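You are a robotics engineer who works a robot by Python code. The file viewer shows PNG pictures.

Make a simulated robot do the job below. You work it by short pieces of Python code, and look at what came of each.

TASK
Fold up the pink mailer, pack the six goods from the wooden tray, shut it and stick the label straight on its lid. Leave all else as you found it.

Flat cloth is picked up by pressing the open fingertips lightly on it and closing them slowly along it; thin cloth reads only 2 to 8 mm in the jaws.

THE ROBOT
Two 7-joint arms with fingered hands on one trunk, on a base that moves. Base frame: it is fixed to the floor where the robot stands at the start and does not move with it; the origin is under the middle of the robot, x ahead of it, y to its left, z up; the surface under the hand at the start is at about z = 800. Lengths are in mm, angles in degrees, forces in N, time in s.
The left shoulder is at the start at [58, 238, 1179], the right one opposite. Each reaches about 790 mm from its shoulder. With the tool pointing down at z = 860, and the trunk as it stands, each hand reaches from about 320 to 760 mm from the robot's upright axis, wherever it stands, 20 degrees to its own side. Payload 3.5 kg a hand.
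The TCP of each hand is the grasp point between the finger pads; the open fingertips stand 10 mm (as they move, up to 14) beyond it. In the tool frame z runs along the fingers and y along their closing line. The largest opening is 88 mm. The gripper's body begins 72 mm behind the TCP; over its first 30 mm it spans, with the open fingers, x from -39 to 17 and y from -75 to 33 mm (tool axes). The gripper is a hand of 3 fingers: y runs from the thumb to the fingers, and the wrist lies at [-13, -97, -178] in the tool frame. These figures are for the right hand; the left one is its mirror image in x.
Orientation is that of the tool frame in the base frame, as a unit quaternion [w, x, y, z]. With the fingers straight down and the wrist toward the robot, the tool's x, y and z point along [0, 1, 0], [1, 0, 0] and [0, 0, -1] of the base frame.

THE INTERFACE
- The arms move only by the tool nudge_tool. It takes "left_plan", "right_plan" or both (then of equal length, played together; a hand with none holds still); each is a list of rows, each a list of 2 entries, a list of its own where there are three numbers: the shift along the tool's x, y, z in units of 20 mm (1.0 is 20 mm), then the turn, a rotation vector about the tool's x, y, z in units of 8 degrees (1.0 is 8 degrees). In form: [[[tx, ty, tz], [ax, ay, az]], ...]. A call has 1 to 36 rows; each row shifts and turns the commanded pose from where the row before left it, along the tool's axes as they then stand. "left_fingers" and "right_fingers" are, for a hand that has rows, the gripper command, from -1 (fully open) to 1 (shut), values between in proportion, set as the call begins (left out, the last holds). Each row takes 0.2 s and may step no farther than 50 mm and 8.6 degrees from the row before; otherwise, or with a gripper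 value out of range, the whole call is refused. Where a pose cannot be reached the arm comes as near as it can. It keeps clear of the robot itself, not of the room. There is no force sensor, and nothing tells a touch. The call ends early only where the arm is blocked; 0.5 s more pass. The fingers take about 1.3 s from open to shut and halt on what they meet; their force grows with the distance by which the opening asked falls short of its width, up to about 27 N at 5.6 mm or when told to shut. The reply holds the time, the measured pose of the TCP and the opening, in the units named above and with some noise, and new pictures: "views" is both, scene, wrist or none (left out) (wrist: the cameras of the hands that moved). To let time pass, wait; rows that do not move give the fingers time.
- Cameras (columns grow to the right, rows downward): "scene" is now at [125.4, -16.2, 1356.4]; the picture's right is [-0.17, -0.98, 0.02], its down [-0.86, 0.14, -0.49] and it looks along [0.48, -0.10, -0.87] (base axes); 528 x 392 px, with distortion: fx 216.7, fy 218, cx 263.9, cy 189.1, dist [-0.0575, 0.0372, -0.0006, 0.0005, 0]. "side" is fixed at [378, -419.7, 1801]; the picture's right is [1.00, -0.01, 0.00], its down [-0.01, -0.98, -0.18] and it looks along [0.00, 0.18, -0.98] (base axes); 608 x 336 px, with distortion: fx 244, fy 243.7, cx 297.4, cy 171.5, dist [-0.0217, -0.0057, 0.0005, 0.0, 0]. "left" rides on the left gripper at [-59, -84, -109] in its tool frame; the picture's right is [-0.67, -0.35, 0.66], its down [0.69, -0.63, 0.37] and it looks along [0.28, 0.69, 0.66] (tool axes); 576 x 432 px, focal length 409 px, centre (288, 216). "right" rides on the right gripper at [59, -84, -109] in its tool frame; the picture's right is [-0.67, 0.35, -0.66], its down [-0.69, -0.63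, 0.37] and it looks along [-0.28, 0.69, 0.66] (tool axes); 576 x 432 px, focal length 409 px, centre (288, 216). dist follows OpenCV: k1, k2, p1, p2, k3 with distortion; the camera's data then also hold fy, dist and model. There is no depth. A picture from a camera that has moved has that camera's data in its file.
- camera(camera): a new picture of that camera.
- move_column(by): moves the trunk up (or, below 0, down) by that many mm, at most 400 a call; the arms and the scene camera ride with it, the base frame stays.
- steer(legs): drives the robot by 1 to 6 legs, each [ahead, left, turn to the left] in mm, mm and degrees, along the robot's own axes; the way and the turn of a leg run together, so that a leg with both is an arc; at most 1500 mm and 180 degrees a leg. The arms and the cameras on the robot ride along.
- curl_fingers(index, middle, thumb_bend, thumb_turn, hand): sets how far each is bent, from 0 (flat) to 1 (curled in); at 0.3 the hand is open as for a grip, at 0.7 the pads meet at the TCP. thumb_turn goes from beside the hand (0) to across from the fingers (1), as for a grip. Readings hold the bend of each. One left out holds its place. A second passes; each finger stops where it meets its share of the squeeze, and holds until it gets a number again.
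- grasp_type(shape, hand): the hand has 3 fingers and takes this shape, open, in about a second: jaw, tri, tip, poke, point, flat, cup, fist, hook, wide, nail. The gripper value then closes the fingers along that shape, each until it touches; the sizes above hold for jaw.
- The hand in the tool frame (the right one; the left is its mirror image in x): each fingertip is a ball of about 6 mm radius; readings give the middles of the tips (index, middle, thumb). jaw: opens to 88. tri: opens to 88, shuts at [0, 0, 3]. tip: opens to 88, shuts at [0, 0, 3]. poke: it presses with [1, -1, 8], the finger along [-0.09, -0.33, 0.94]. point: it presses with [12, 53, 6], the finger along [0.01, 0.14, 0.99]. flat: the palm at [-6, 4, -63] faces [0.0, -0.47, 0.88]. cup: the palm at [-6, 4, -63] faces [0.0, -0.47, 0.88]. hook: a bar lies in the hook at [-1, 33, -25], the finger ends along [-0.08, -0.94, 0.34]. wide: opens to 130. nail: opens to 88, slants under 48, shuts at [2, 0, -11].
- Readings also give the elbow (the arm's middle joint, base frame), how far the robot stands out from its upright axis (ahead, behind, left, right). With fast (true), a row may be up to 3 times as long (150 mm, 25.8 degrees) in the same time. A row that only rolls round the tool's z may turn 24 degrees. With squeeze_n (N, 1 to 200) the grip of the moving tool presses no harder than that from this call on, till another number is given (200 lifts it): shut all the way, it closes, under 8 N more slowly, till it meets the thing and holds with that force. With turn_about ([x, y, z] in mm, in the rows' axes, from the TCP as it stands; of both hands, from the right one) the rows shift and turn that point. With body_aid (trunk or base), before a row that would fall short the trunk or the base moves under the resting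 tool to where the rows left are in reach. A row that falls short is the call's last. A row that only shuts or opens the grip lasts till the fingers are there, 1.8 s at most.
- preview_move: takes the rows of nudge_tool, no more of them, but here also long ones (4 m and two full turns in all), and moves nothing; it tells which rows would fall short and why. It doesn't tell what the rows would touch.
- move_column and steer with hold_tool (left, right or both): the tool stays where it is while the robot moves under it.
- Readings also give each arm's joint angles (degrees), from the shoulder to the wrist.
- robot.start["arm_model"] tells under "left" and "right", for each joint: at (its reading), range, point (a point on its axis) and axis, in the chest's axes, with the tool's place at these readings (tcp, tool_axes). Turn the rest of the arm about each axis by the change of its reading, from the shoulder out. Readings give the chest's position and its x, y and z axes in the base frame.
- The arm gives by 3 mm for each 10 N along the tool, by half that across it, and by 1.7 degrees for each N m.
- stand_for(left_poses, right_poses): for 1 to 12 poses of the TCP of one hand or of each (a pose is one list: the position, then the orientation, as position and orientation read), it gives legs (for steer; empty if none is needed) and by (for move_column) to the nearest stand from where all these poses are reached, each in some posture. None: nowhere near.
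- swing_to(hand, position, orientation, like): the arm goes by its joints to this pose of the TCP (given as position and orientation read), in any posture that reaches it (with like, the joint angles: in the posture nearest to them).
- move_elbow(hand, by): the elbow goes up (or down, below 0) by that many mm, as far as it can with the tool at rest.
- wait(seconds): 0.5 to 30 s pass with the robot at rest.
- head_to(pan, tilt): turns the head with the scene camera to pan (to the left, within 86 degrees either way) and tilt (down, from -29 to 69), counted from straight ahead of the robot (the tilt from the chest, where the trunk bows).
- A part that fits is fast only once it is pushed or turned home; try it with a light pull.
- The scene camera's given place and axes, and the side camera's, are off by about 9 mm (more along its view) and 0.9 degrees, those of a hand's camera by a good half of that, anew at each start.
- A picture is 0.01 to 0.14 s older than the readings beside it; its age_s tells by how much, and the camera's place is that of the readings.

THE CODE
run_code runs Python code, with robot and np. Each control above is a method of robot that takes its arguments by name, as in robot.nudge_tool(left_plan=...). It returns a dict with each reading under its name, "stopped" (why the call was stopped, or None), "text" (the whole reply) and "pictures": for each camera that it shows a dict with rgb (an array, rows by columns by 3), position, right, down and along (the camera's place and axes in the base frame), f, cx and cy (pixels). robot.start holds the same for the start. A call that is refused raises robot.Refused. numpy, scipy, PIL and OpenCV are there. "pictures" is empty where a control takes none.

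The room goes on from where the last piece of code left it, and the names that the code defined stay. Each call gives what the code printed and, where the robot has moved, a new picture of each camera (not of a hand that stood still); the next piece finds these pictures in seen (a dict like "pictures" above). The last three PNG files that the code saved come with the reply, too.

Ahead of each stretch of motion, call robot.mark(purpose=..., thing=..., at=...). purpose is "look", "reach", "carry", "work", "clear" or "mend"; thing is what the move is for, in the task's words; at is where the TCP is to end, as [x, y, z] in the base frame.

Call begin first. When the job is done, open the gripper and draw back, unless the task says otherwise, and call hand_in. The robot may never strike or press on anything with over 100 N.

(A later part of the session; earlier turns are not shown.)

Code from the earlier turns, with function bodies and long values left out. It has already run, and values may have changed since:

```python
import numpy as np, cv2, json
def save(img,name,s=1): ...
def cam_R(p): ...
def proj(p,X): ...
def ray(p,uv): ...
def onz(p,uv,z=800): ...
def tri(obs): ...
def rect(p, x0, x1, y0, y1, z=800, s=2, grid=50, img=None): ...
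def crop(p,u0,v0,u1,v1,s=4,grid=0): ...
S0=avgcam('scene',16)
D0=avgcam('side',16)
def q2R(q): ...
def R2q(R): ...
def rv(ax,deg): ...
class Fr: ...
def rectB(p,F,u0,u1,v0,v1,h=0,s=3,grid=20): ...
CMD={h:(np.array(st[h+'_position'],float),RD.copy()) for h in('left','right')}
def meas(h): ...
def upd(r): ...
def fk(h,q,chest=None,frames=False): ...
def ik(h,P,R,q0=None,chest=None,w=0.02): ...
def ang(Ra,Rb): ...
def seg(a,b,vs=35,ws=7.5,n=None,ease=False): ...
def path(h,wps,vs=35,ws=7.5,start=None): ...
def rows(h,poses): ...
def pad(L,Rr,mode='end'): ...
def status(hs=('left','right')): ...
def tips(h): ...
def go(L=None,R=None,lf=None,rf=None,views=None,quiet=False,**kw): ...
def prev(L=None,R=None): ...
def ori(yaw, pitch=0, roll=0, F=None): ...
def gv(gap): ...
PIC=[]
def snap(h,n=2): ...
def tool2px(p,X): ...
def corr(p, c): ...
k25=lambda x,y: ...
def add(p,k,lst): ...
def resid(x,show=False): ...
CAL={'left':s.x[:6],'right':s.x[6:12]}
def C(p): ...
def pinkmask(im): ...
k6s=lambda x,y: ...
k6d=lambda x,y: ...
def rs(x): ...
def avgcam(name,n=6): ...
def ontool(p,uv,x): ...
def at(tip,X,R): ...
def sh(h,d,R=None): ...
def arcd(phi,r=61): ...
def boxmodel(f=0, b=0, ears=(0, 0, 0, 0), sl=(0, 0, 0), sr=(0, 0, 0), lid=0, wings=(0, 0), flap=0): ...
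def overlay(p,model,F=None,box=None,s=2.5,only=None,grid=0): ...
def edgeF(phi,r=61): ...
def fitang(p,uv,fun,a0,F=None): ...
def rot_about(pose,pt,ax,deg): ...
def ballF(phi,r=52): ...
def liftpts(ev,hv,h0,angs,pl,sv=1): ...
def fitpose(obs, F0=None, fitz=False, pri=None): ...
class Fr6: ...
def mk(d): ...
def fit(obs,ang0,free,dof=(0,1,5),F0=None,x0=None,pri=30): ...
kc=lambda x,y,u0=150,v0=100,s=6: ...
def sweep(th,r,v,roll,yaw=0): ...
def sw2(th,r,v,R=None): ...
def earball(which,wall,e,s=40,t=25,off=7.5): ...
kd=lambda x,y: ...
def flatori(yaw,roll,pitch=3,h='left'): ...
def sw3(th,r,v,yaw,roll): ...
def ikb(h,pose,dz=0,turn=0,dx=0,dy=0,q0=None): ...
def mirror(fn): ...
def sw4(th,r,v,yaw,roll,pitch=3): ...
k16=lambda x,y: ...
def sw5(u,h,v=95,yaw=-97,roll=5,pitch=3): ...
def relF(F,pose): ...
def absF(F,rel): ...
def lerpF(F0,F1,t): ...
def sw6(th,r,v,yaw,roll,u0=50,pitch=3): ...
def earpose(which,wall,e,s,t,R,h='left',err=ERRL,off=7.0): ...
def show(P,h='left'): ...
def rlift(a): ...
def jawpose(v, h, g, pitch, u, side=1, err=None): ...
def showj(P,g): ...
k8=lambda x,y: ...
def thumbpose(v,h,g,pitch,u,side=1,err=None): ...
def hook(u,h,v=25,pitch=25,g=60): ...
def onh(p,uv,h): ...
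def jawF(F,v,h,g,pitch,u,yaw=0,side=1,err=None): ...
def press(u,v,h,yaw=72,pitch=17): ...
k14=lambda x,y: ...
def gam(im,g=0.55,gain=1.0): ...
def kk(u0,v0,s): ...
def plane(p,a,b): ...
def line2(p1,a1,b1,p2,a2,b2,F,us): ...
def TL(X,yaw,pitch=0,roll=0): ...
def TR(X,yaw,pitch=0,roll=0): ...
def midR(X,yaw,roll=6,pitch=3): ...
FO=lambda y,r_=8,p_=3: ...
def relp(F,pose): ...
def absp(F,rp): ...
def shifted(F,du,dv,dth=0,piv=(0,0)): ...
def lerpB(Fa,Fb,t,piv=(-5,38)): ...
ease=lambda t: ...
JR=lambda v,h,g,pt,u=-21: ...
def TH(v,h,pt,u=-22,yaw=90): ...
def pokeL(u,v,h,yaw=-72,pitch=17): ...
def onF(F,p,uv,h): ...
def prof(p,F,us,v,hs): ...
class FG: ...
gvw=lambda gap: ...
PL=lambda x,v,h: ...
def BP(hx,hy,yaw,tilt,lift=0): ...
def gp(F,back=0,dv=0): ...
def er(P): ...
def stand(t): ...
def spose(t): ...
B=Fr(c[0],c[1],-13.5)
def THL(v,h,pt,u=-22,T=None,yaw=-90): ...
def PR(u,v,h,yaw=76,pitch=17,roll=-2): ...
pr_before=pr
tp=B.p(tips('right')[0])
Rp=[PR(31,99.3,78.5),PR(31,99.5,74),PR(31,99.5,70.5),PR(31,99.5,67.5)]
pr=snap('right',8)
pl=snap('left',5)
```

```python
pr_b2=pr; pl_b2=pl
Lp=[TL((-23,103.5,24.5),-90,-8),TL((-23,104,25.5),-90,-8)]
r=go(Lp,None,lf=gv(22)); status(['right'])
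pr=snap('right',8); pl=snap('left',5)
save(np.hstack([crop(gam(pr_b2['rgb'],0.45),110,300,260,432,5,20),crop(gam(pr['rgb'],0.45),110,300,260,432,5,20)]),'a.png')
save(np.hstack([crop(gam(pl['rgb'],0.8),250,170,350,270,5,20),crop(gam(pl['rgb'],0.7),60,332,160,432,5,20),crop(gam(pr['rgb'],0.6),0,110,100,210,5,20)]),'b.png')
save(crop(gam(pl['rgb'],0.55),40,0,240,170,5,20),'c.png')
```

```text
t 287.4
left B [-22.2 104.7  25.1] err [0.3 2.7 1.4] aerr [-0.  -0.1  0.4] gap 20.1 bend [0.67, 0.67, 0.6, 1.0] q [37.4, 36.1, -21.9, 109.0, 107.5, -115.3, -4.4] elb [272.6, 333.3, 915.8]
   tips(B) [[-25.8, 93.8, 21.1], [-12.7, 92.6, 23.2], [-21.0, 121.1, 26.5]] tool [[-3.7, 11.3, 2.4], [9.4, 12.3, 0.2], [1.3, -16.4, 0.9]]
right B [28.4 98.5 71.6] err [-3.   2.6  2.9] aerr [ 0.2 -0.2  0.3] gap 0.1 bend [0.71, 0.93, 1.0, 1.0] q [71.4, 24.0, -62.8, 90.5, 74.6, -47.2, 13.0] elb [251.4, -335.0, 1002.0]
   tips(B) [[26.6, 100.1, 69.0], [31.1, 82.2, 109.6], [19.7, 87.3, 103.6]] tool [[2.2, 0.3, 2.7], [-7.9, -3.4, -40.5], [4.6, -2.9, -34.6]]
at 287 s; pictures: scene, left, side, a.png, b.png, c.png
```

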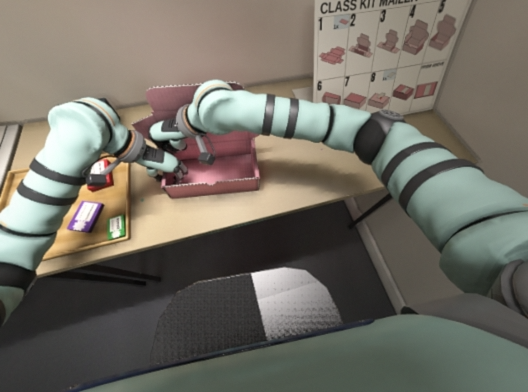

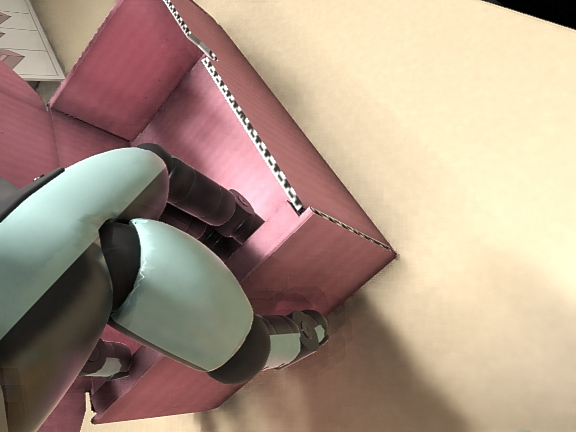

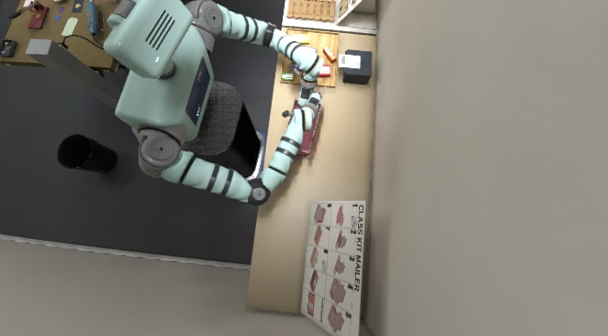

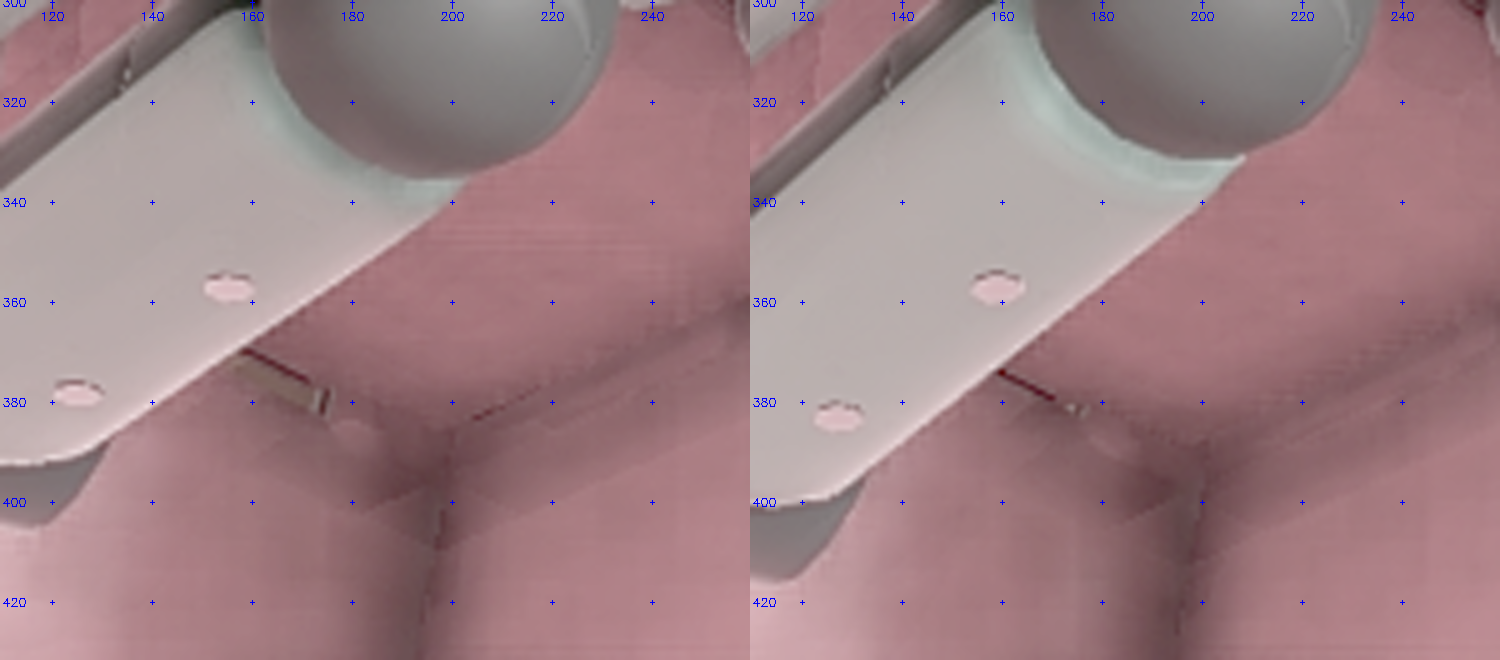

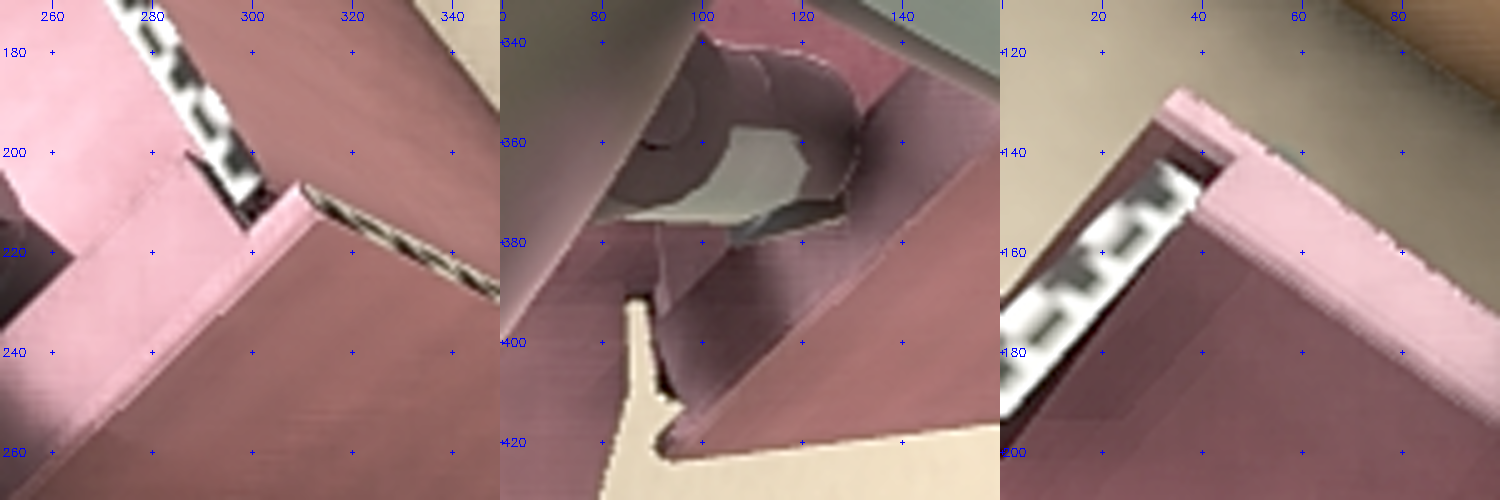

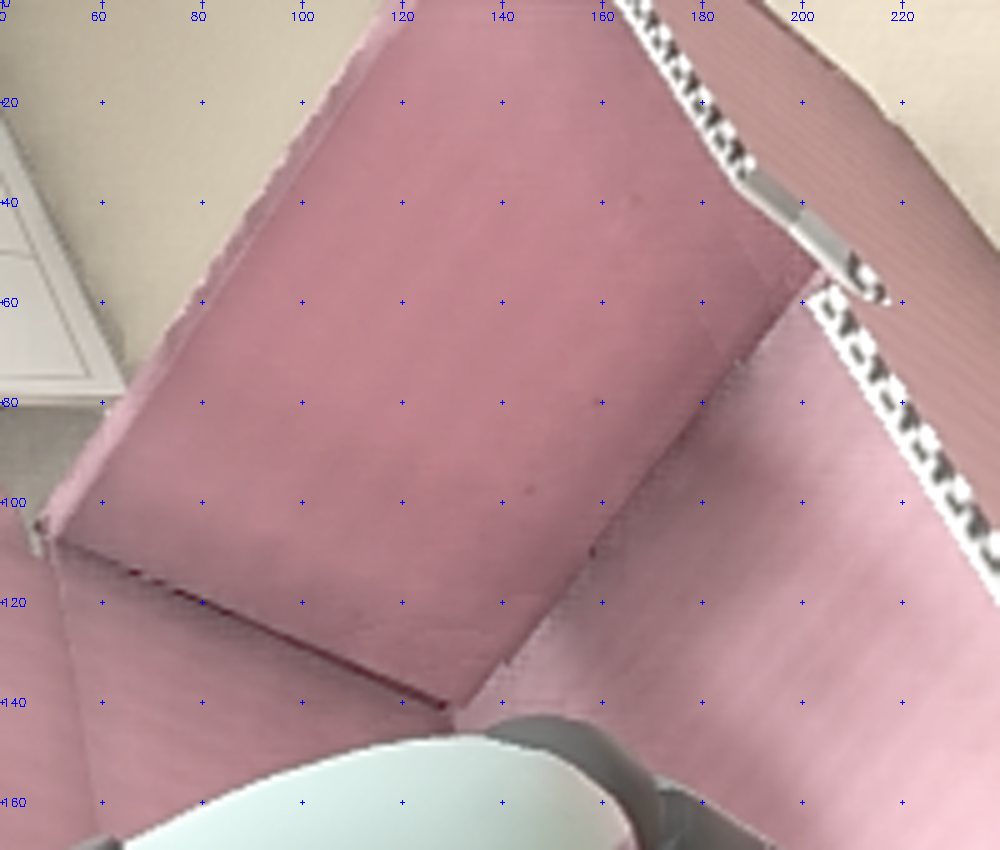

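```python
pr_b3=pr
r=go(None,[PR(31,100.2,66.2),PR(31,100.6,65)])
pr_b4=snap('right',8)
r=go([TL((-23,104,25),-90,-8)],None,lf=1,squeeze_n=12); status(['right'])
pr=snap('right',8); pl=snap('left',5)
save(np.hstack([crop(gam(p_['rgb'],0.45),130,340,230,420,6,20) for p_ in(pr_b3,pr_b4,pr)]),'a.png')
save(np.hstack([crop(gam(pl['rgb'],0.8),250,170,350,270,5,20),crop(gam(pl['rgb'],0.7),60,332,160,432,5,20),crop(gam(pr['rgb'],0.6),0,110,100,210,5,20)]),'b.png')
```

```text
t 288.3
right B [30.4 99.2 72.1] err [-1.   2.2  5.9] aerr [ 0.2 -0.2  0.4] gap 0.1 bend [0.71, 0.93, 1.0, 1.0] q [71.4, 23.8, -62.8, 90.0, 75.0, -46.9, 12.4] elb [252.1, -329.8, 1005.2]
   tips(B) [[28.7, 99.9, 70.5], [33.1, 82.9, 110.1], [21.7, 87.9, 104.1]] tool [[1.8, -0.2, 1.5], [-7.9, -3.4, -40.5], [4.6, -2.9, -34.6]]
t 289.9
left B [-24.4 104.7  25.9] err [-1.9  2.7  2.7] aerr [-0.1 -0.2  0.4] gap 4.5 bend [0.7, 0.69, 0.66, 1.0] q [37.3, 36.1, -21.8, 108.9, 107.5, -115.2, -4.7] elb [271.0, 335.1, 912.7]
   tips(B) [[-30.2, 98.6, 21.8], [-15.6, 97.4, 21.8], [-24.5, 115.1, 25.3]] tool [[-5.8, 6.5, 3.2], [8.8, 7.8, 3.1], [0.0, -10.3, 2.0]]
right B [30.2 99.4 72.1] err [-1.1  2.4  5.9] aerr [ 0.2 -0.2  0.4] gap 0.1 bend [0.71, 0.93, 1.0, 1.0] q [71.4, 23.8, -62.8, 90.0, 74.9, -46.9, 12.4] elb [252.1, -329.8, 1005.2]
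   tips(B) [[27.9, 102.1, 69.3], [32.9, 83.1, 110.1], [21.0, 89.1, 104.4]] tool [[3.0, 1.2, 3.2], [-7.9, -3.4, -40.5], [5.3, -2.0, -34.7]]
at 290 s; pictures: scene, left, side, a.png, b.png
```

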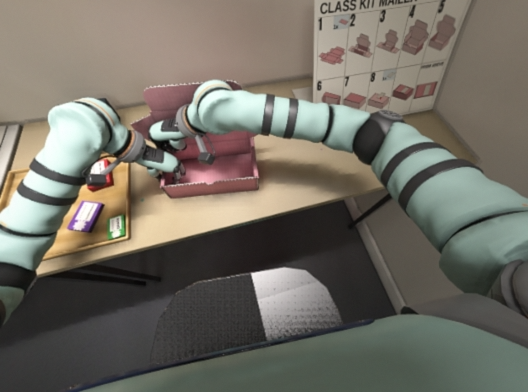

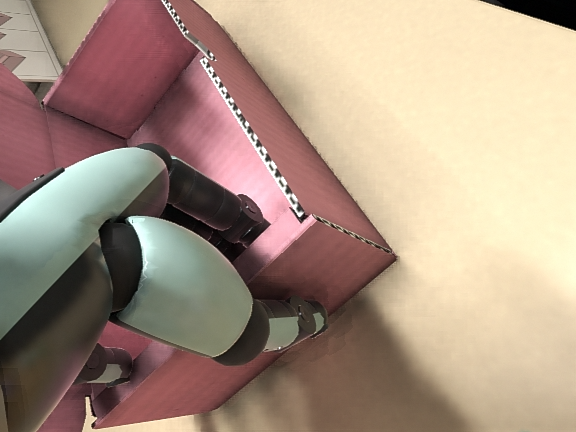

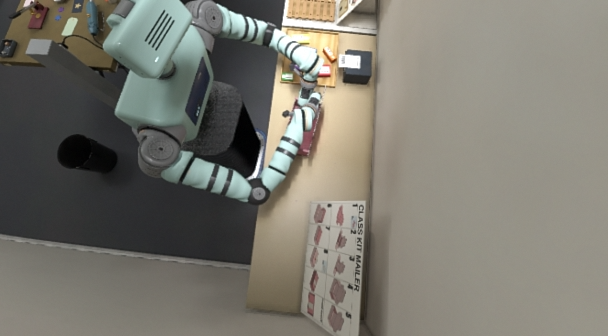

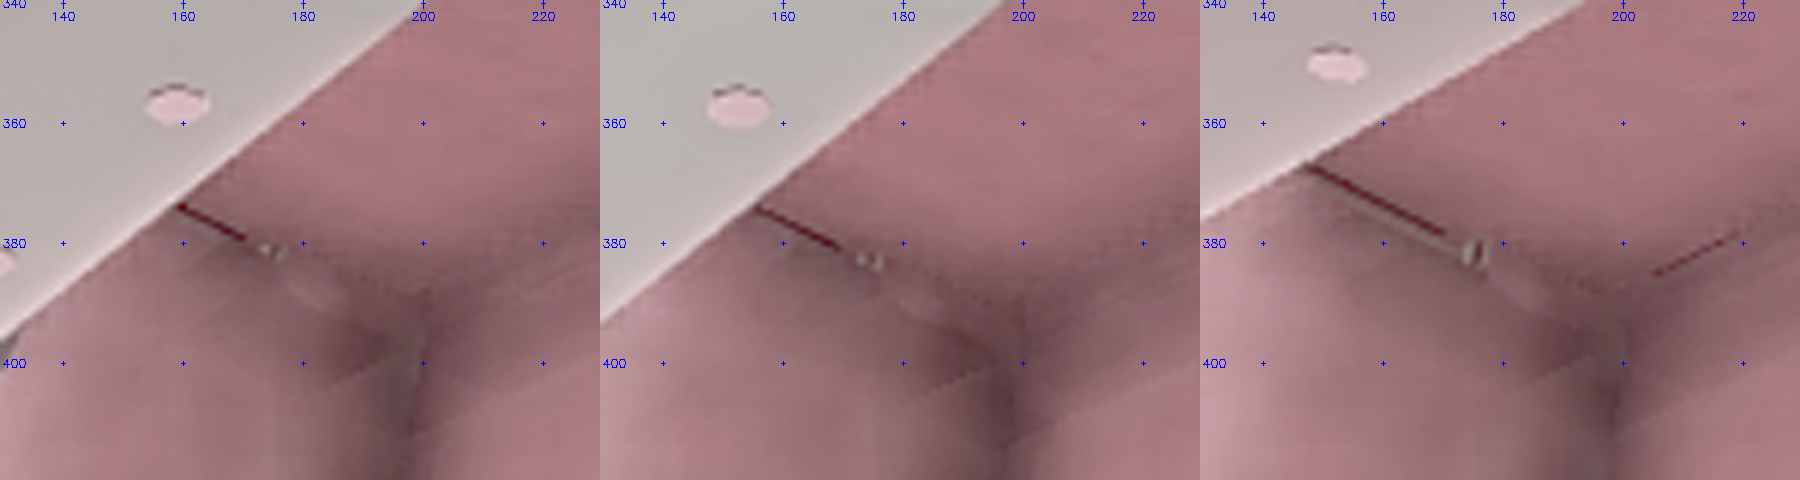

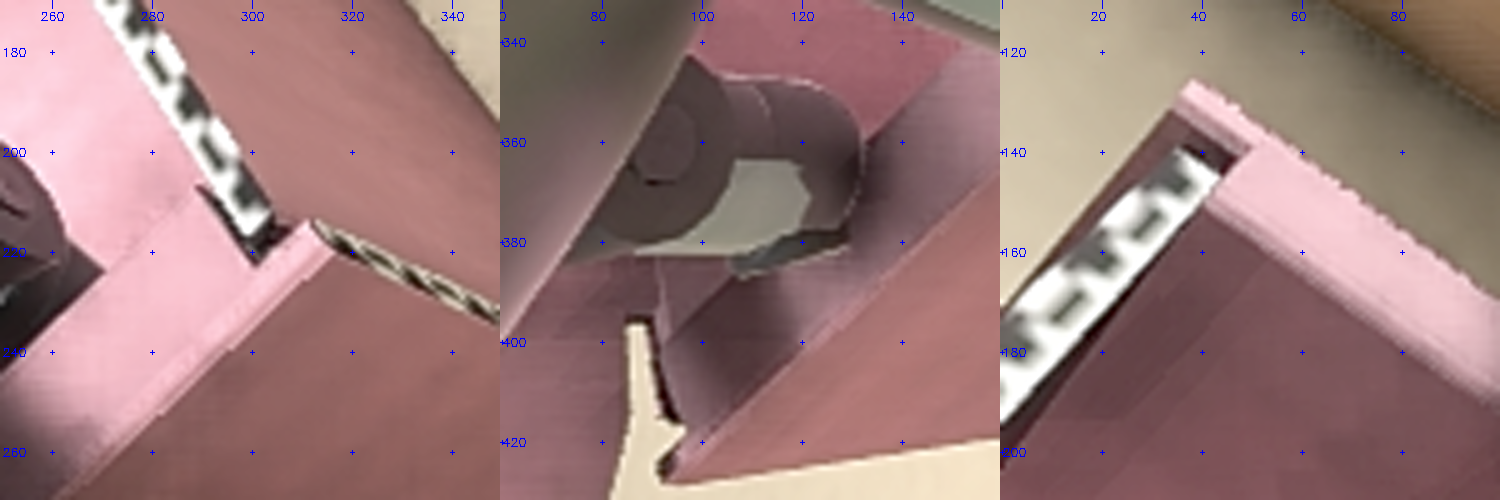

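```python
pr_b5=pr
robot.mark(purpose="clear",thing="left side wall of the pink mailer",at=[float(x) for x in PR(30,99,82)[0]])
r=go([CMD['left']]*3,[CMD['right'],PR(31,100,72),PR(30,99,82)],lf=gv(30),squeeze_n=26)
pr=snap('right',8); pl=snap('left',5)
save(np.hstack([crop(gam(p_['rgb'],0.45),120,340,220,420,6,20) for p_ in(pr_before,pr_b5,pr)]),'a.png')
save(np.hstack([crop(gam(pl['rgb'],0.8),250,170,350,270,5,20),crop(gam(pl['rgb'],0.7),60,332,160,432,5,20),crop(gam(pr['rgb'],0.6),0,110,100,210,5,20)]),'b.png')
```

```text
t 292.6
left B [-23.1 104.6  25.1] err [-0.6  2.6  1.9] aerr [-0.1 -0.1  0.4] gap 28.4 bend [0.56, 0.56, 0.57, 1.0] q [37.2, 36.2, -22.0, 109.3, 107.4, -115.2, -4.3] elb [269.3, 333.5, 912.5]
   tips(B) [[-28.6, 84.2, 18.5], [-14.5, 84.7, 19.2], [-23.3, 126.8, 24.8]] tool [[-5.7, 21.1, 3.7], [8.4, 20.6, 3.1], [-0.1, -22.0, 3.3]]
right B [31.1 96.7 82.9] err [ 0.7  1.3 -0.3] aerr [-0.4 -0.2  0.3] gap 0.1 bend [0.71, 0.93, 1.0, 1.0] q [72.6, 24.7, -62.5, 91.6, 75.4, -48.6, 14.4] elb [253.6, -334.7, 1013.8]
   tips(B) [[29.3, 96.3, 80.6], [33.8, 80.8, 121.0], [22.5, 85.2, 115.5]] tool [[1.7, -1.4, 1.9], [-7.9, -3.4, -40.5], [4.3, -3.3, -35.2]]
at 293 s; pictures: scene, right, left, side, a.png, b.png
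```

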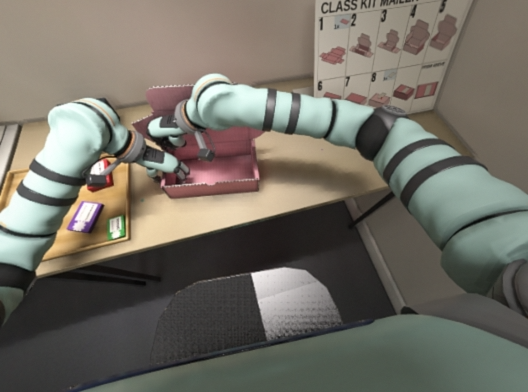

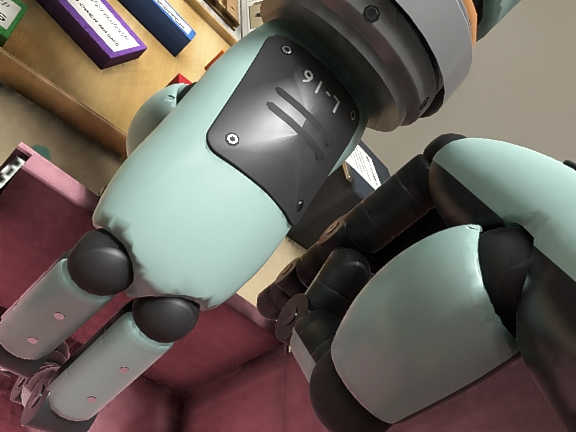

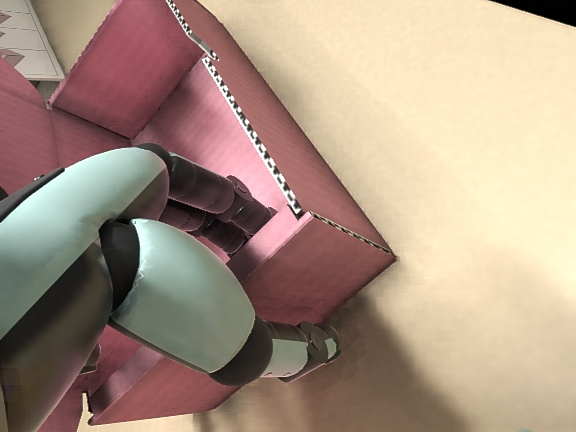

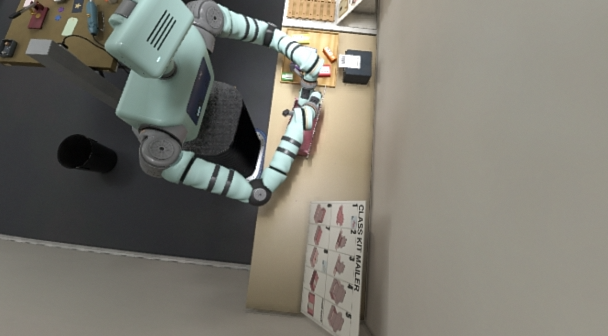

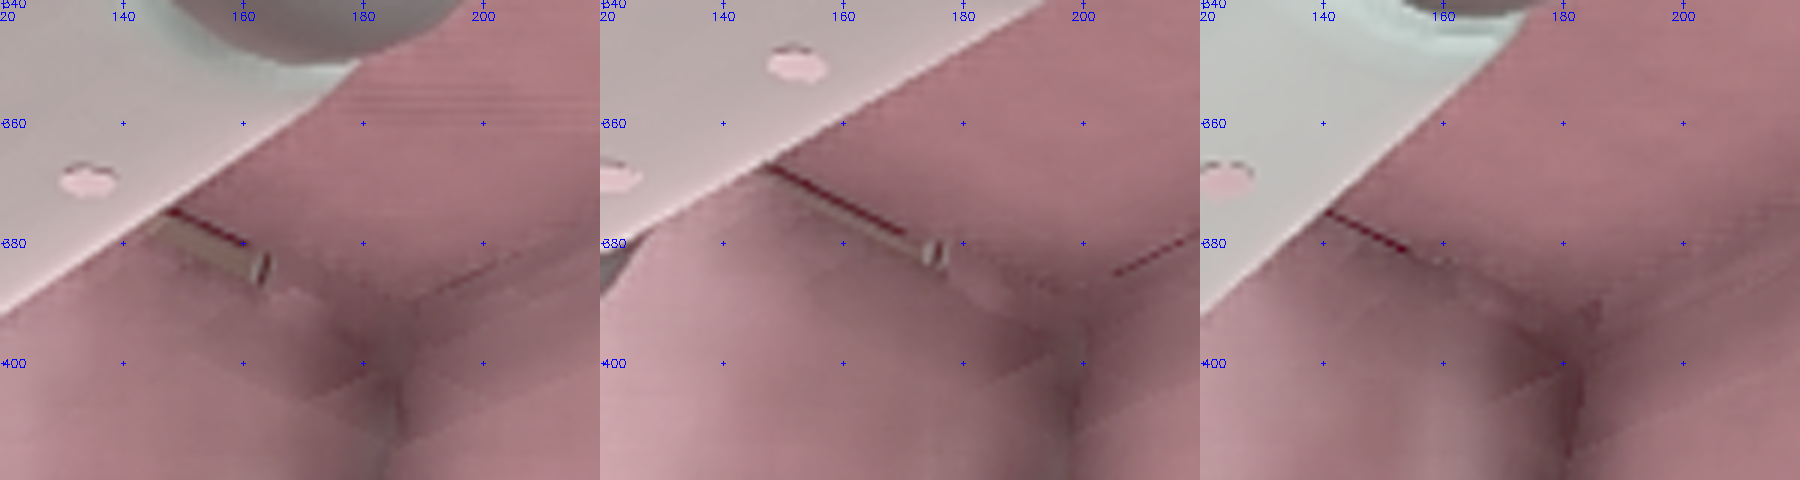

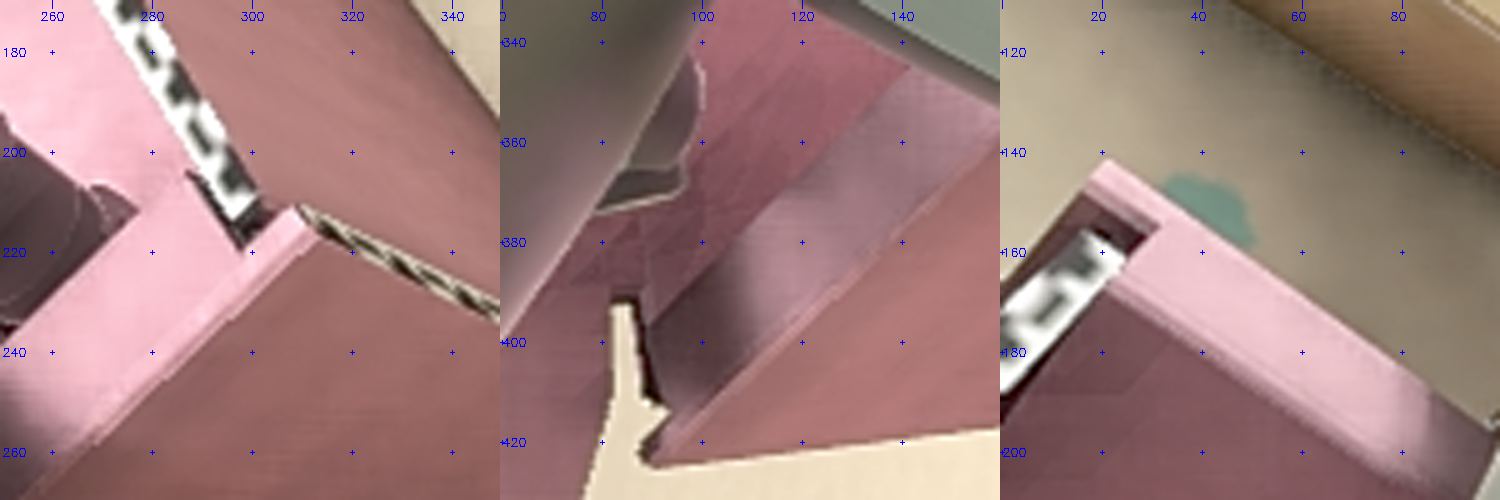

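```python
for i in range(186,len(PIC)):
    p=PIC[i]; print(i,p['hand'],p['tool'][0].round(0))
```

```text
186 left [ 425. -130.  862.]
187 left [ 425. -130.  862.]
188 right [ 391. -120.  831.]
189 left [425. -63. 970.]
190 right [ 366. -143.  861.]
191 left [434. -56. 922.]
192 right [ 367. -124.  862.]
193 left [434. -56. 922.]
194 right [ 367. -124.  862.]
195 right [392. -87. 860.]
196 left [434. -56. 923.]
197 left [434. -56. 923.]
198 right [392. -88. 863.]
199 left [433. -43. 950.]
200 right [ 375. -116.  867.]
201 right [ 398. -104.  852.]
202 right [ 398. -104.  853.]
203 right [ 394. -150.  843.]
204 left [412. 154. 982.]
205 right [ 393. -149.  843.]
206 left [415.  59. 868.]
207 right [ 392. -148.  843.]
208 left [414.  52. 863.]
209 right [ 394. -152.  842.]
210 left [412.  49. 833.]
211 right [ 392. -149.  843.]
212 left [415.  56. 827.]
213 left [415.  56. 827.]
214 right [463.  42. 883.]
215 left [416.  59. 826.]
216 right [464.  43. 873.]
217 left [416.  59. 826.]
218 right [464.  42. 872.]
219 left [416.  60. 825.]
220 right [466.  43. 872.]
221 right [466.  43. 872.]
222 left [414.  61. 826.]
223 right [466.  40. 883.]
224 left [415.  60. 825.]
at 293 s; pictures: none, as the robot has not moved
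```

```python
def cc(i,u,v,w=70,h=70,s=8,g=0.5): return crop(gam(PIC[i]['rgb'],g),u,v,u+w,v+h,s,0)
top=np.hstack([cc(195,143,298),cc(198,157,286),cc(200,100,310)])
bot=np.hstack([cc(196,448,170),cc(197,438,170),cc(199,458,190)])
save(np.vstack([top,bot]),'a.png')
save(np.hstack([cc(204,370,290,45,45,12,1.3),cc(204,310,345,45,45,12,1.3),cc(202,405,60,45,45,12,0.6)]),'b.png')
```

```text
at 293 s; pictures: a.png, b.png
```

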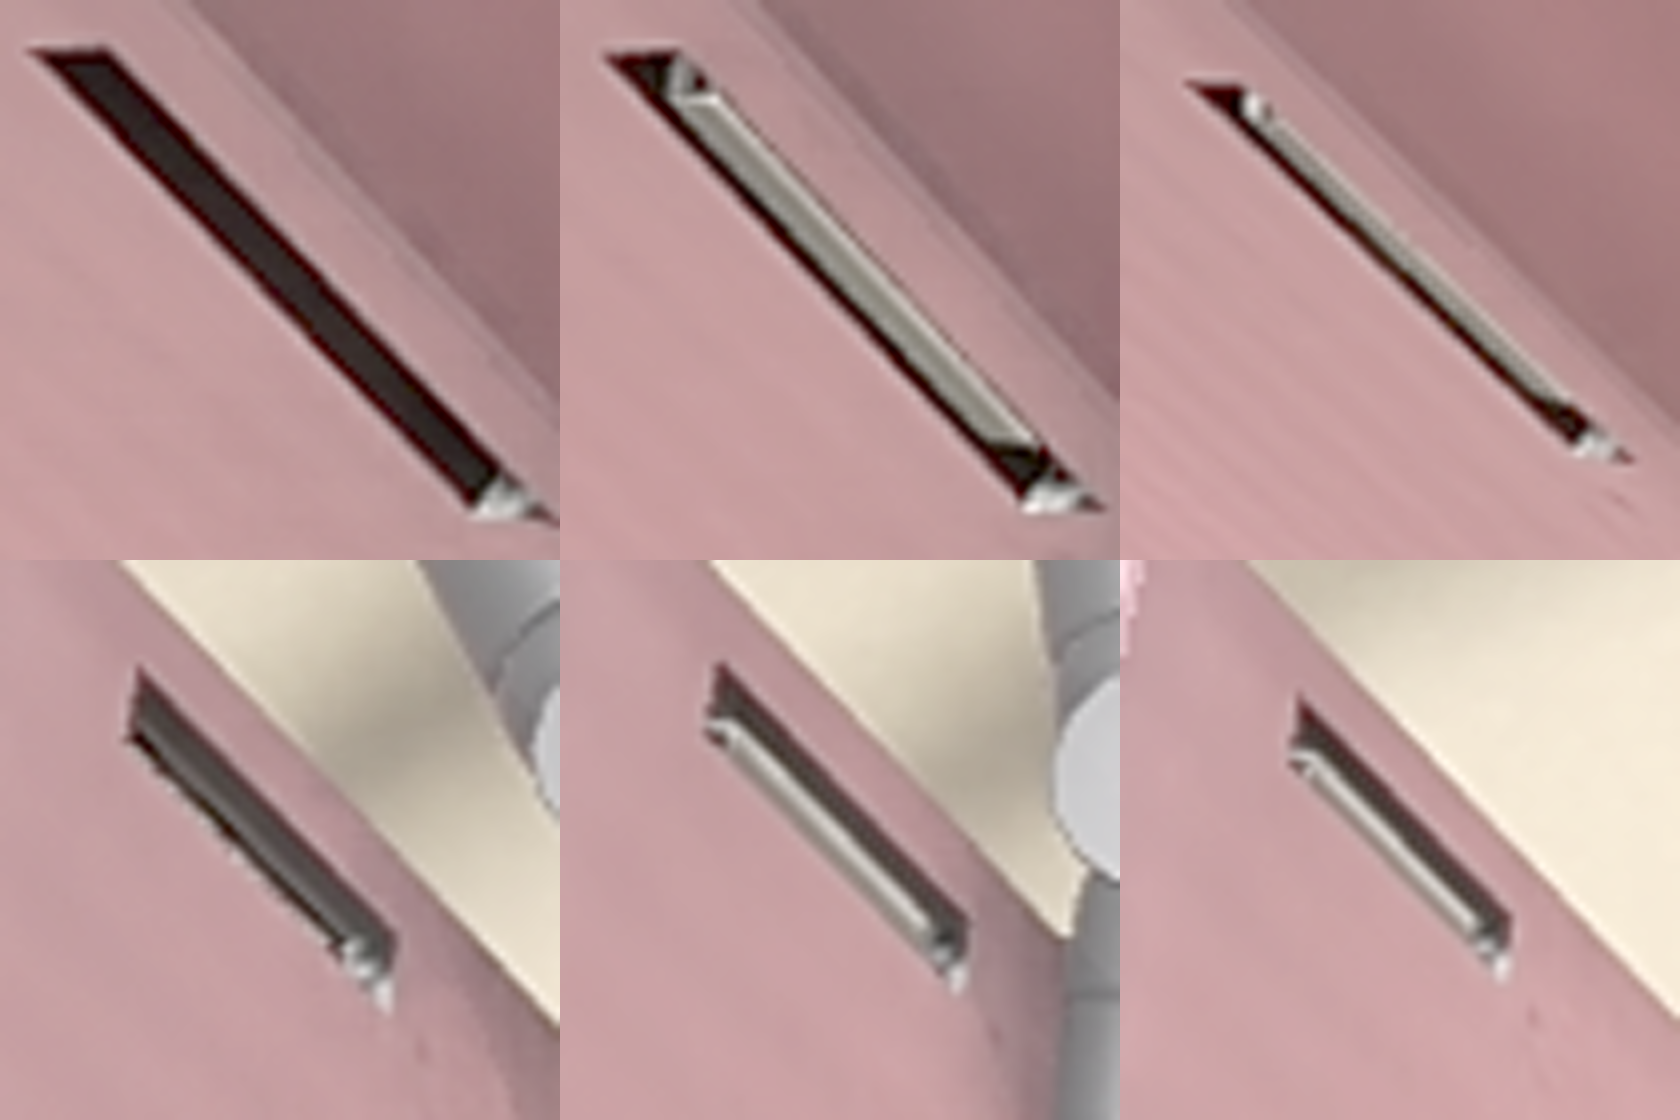

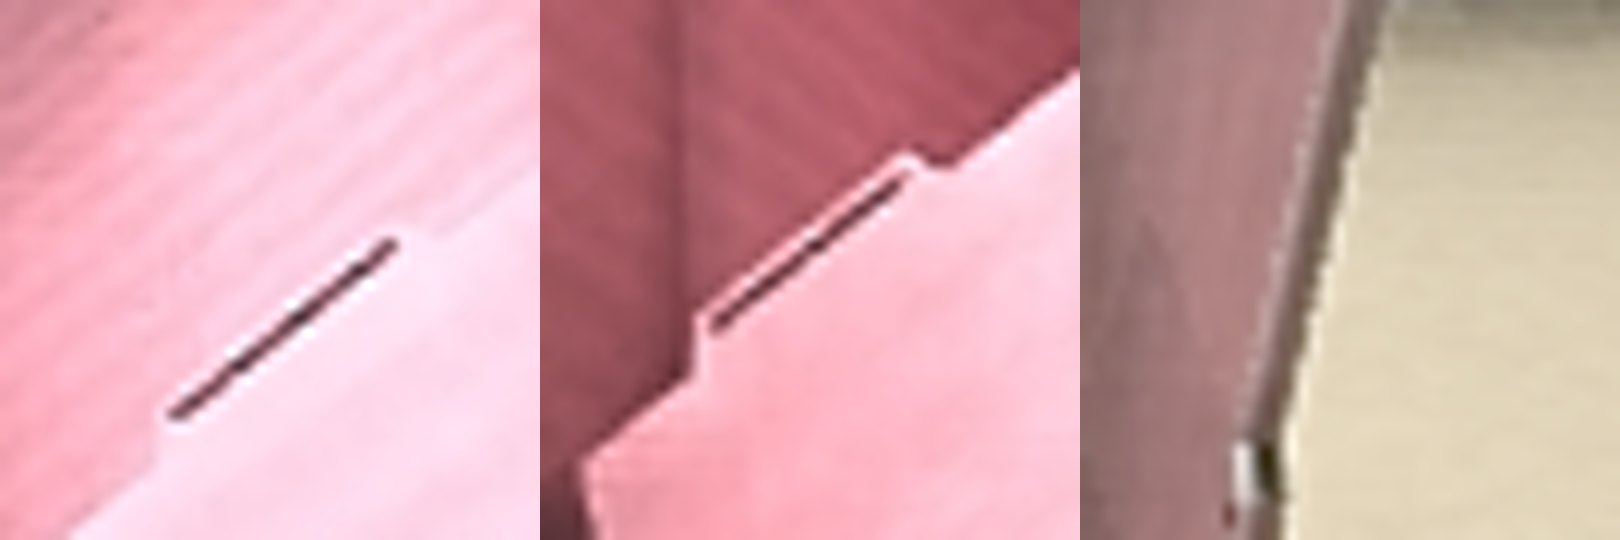

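```python
save(np.hstack([crop(gam(pl['rgb'],1.0),275,190,325,240,12,10),crop(gam(pr['rgb'],0.7),0,130,50,180,12,10),crop(gam(PIC[205]['rgb'],0.5),335,140,385,190,12,10)]),'a.png')
save(np.hstack([crop(gam(PIC[215]['rgb'],1.0),275,190,325,240,12,10),crop(gam(PIC[214]['rgb'],0.7),0,140,50,190,12,10),crop(gam(PIC[201]['rgb'],0.5),335,140,385,190,12,10)]),'b.png')
```

```text
at 293 s; pictures: a.png, b.png
```

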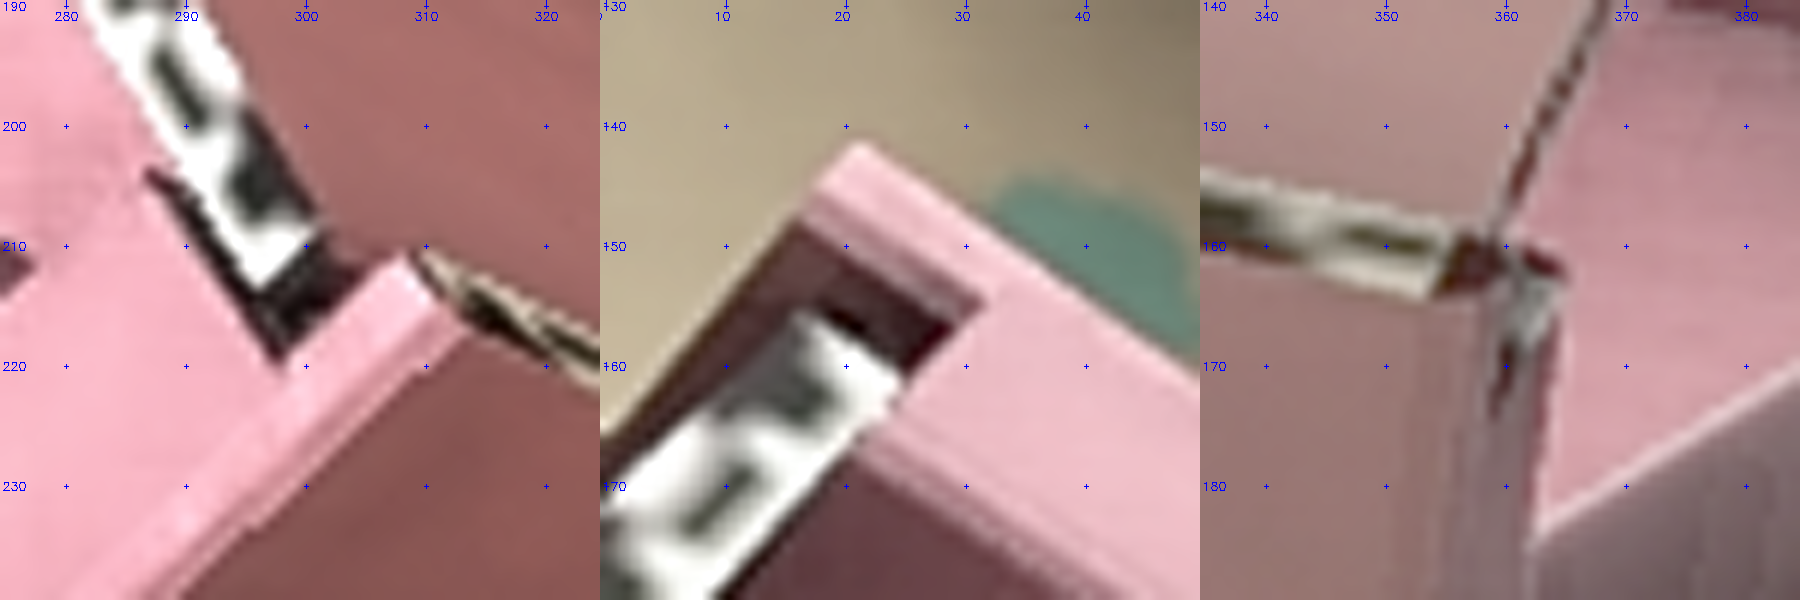

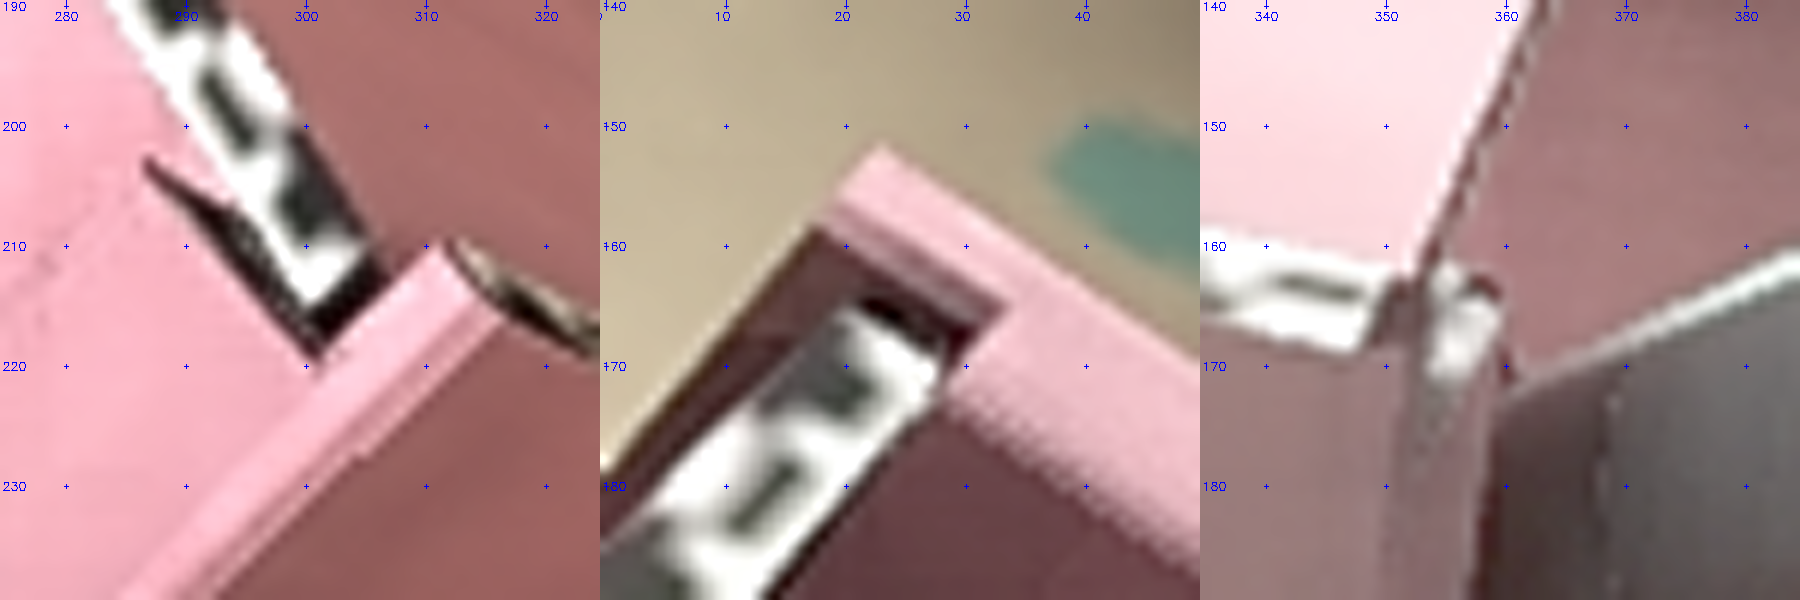

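```python
allp={}
for n_,v_ in list(globals().items()):
    if isinstance(v_,dict) and 'rgb' in v_: allp[n_]=v_
for n_,v_ in robot.start['pictures'].items(): allp['start_'+n_]=dict(v_,name=n_)
for n_,v_ in allp.items(): print(n_,v_.get('name'),np.round(v_['position']),np.round(v_['along'],2))
print(CAL)
ctr=np.array([[450,300,820.],[345,215,815],[415,420,815],[560,320,820],[510,240,820]])
good=[]
for i,p in enumerate(PIC):
    q=C(p); uv=proj(q,ctr); dep=(ctr-q['position'])@np.array(q['along'])
    ins=((uv[:,0]>10)&(uv[:,0]<566)&(uv[:,1]>10)&(uv[:,1]<422)&(dep>0))
    if ins.sum()>=4: good.append((i,p['hand'],int(ins.sum()),int(dep[0])))
print(good)
```

```text
p left [374. 138. 944.] [ 0.15 -0.65 -0.75]
S0 scene [ 125.  -16. 1356.] [ 0.48 -0.1  -0.87]
D0 side [ 378. -420. 1801.] [ 0.    0.18 -0.98]
L1 None [ 378.   41. 1032.] [ 0.68 -0.32 -0.66]
S1 scene [ 125.  -16. 1357.] [ 0.48 -0.1  -0.87]
D1 side [ 378. -420. 1801.] [ 0.    0.18 -0.98]
L2 None [375.  46. 949.] [ 0.39 -0.64 -0.66]
R2 None [ 198. -118.  912.] [ 0.89  0.08 -0.46]
S2 scene [ 125.  -15. 1356.] [ 0.48 -0.1  -0.87]
D2 side [ 378. -420. 1801.] [ 0.    0.18 -0.98]
R3 right [ 214. -114.  898.] [ 0.82  0.05 -0.57]
L3 left [374.  38. 921.] [ 0.36 -0.66 -0.65]
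R4 right [ 220. -113.  898.] [ 0.82  0.05 -0.57]
R5 right [ 227. -113.  912.] [ 0.82  0.05 -0.57]
L5 left [375.  36. 922.] [ 0.36 -0.66 -0.66]
R6 right [ 234. -102.  927.] [ 0.82  0.05 -0.57]
L6 left [375.  37. 922.] [ 0.36 -0.66 -0.66]
S scene [ 126.  -14. 1356.] [ 0.48 -0.1  -0.87]
R7 right [ 233. -102.  932.] [ 0.82  0.05 -0.57]
L7 left [375.  36. 922.] [ 0.36 -0.66 -0.66]
R8 right [ 233. -103.  905.] [ 0.82  0.05 -0.57]
R9 right [ 312. -129.  935.] [ 0.82  0.05 -0.57]
Dd side [ 378. -420. 1801.] [ 0.    0.18 -0.98]
R10 right [ 265. -125.  945.] [ 0.82  0.05 -0.57]
L10 left [407.  43. 932.] [ 0.18 -0.71 -0.69]
R11 right [ 246. -123.  930.] [ 0.82  0.05 -0.57]
L11 left [407.  43. 932.] [ 0.18 -0.71 -0.69]
R12 right [ 324. -124.  926.] [ 0.82  0.05 -0.57]
L12 left [492.  78. 961.] [ 0.17 -0.71 -0.69]
R13 right [ 277. -124.  973.] [ 0.82  0.05 -0.57]
L13 left [547.  96. 929.] [ 0.61 -0.56 -0.57]
L14 left [541.  88. 903.] [ 0.6  -0.56 -0.57]
L15 left [539.  60. 935.] [ 0.6  -0.56 -0.57]
R15 right [ 346. -200.  918.] [ 0.46  0.6  -0.66]
L16 left [542.  56. 932.] [ 0.61 -0.55 -0.57]
L17 left [512. 246. 953.] [ 0.31 -0.72 -0.62]
R17 right [281.  25. 989.] [ 0.72 -0.22 -0.66]
L18 left [516. 243. 909.] [ 0.27 -0.73 -0.62]
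R18 right [289.  24. 992.] [ 0.68 -0.25 -0.69]
L19 left [526. 161. 896.] [ 0.15 -0.77 -0.62]
R19 right [ 287.   19. 1001.] [ 0.68 -0.22 -0.7 ]
L20 left [527. 163. 896.] [ 0.15 -0.77 -0.62]
R20 right [301.  45. 950.] [ 0.63 -0.41 -0.66]
L21 left [522. 170. 898.] [ 0.15 -0.77 -0.62]
R21 right [287.  26. 950.] [ 0.71 -0.25 -0.66]
L22 left [522. 170. 897.] [ 0.16 -0.76 -0.63]
R22 right [301.  34. 928.] [ 0.66 -0.31 -0.69]
L23 left [489. 128. 996.] [-0.23 -0.65 -0.73]
R23 right [301.  35. 928.] [ 0.65 -0.32 -0.69]
L24 left [464. 131. 991.] [-0.21 -0.66 -0.72]
R24 right [299.  35. 928.] [ 0.66 -0.32 -0.68]
L25 left [519. 139. 986.] [-0.23 -0.65 -0.72]
R25 right [299.  34. 928.] [ 0.66 -0.31 -0.69]
L26 left [494. 173. 965.] [-0.17 -0.67 -0.72]
R26 right [266. -33. 949.] [ 0.62 -0.41 -0.66]
L26b left [494. 173. 965.] [-0.17 -0.67 -0.72]
R26b right [266. -33. 949.] [ 0.62 -0.41 -0.66]
ps scene [ 108.  -40. 1297.] [ 0.4  -0.19 -0.9 ]
pd side [ 378. -420. 1801.] [ 0.    0.18 -0.98]
pl left [374. 138. 944.] [ 0.15 -0.65 -0.75]
pr right [360. -31. 961.] [ 0.66  0.62 -0.42]
pl0 left [ 362.   49. 1003.] [ 0.38 -0.82 -0.43]
pl00 left [400. 210. 918.] [ 0.08 -0.95 -0.32]
sc scene [ 108.  -41. 1297.] [ 0.4  -0.19 -0.9 ]
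sd side [ 378. -420. 1801.] [ 0.    0.18 -0.98]
pr0 right [ 246. -159.  944.] [ 0.9   0.13 -0.42]
pf right [ 300. -475.  935.] [ 0.36  0.65 -0.67]
pA right [ 301. -364.  916.] [ 0.38  0.65 -0.66]
pB right [ 228. -326.  915.] [ 0.5   0.56 -0.66]
pl1 left [ 362.   61. 1031.] [ 0.38 -0.82 -0.43]
pr1 right [ 256. -151.  953.] [ 0.89  0.12 -0.44]
pr_before right [358. -29. 962.] [ 0.66  0.62 -0.42]
pr_b2 right [359. -29. 952.] [ 0.66  0.63 -0.42]
pl_b2 left [372. 137. 946.] [ 0.14 -0.65 -0.75]
pr_b3 right [359. -28. 951.] [ 0.66  0.63 -0.42]
pr_b4 right [361. -28. 951.] [ 0.66  0.63 -0.41]
pr_b5 right [361. -28. 951.] [ 0.66  0.63 -0.41]
start_scene scene [ 125.  -16. 1356.] [ 0.48 -0.1  -0.87]
start_right right [ 333. -291. 1005.] [ 0.69 -0.28 -0.66]
start_left left [ 441.   31. 1132.] [ 0.69  0.29 -0.66]
start_side side [ 378. -420. 1801.] [ 0.    0.18 -0.98]
{'left': array([ 0.4313588 , -1.02723396, -9.05583576, -0.21495986,  0.28923057,
       -0.01082616]), 'right': array([-2.60228835, -3.02759302,  7.48141863, -0.40029401, -0.03500405,
       -0.51973767]), 'scene': array([ 7.37032824,  1.30753774,  5.22353792, -0.16151192, -0.02873287,
       -0.06786831]), 'side': array([ 3.7108435 , -2.44587269,  1.06602607,  0.0488106 ,  0.48001189,
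       -0.19922605])}
[(153, 'right', 5, 692), (155, 'right', 5, 627), (157, 'right', 5, 627)]
at 293 s; pictures: none, as the robot has not moved
```

```python
save(crop(D0,275,22,345,92,14,10),'a.png')
save(crop(S0,0,120,170,290,6,10),'b.png')
save(np.hstack([crop(PIC[201]['rgb'],90,0,290,110,4,20),crop(PIC[214]['rgb'],0,0,240,110,4,20)]),'c.png')
```

```text
at 293 s; pictures: a.png, b.png, c.png
```

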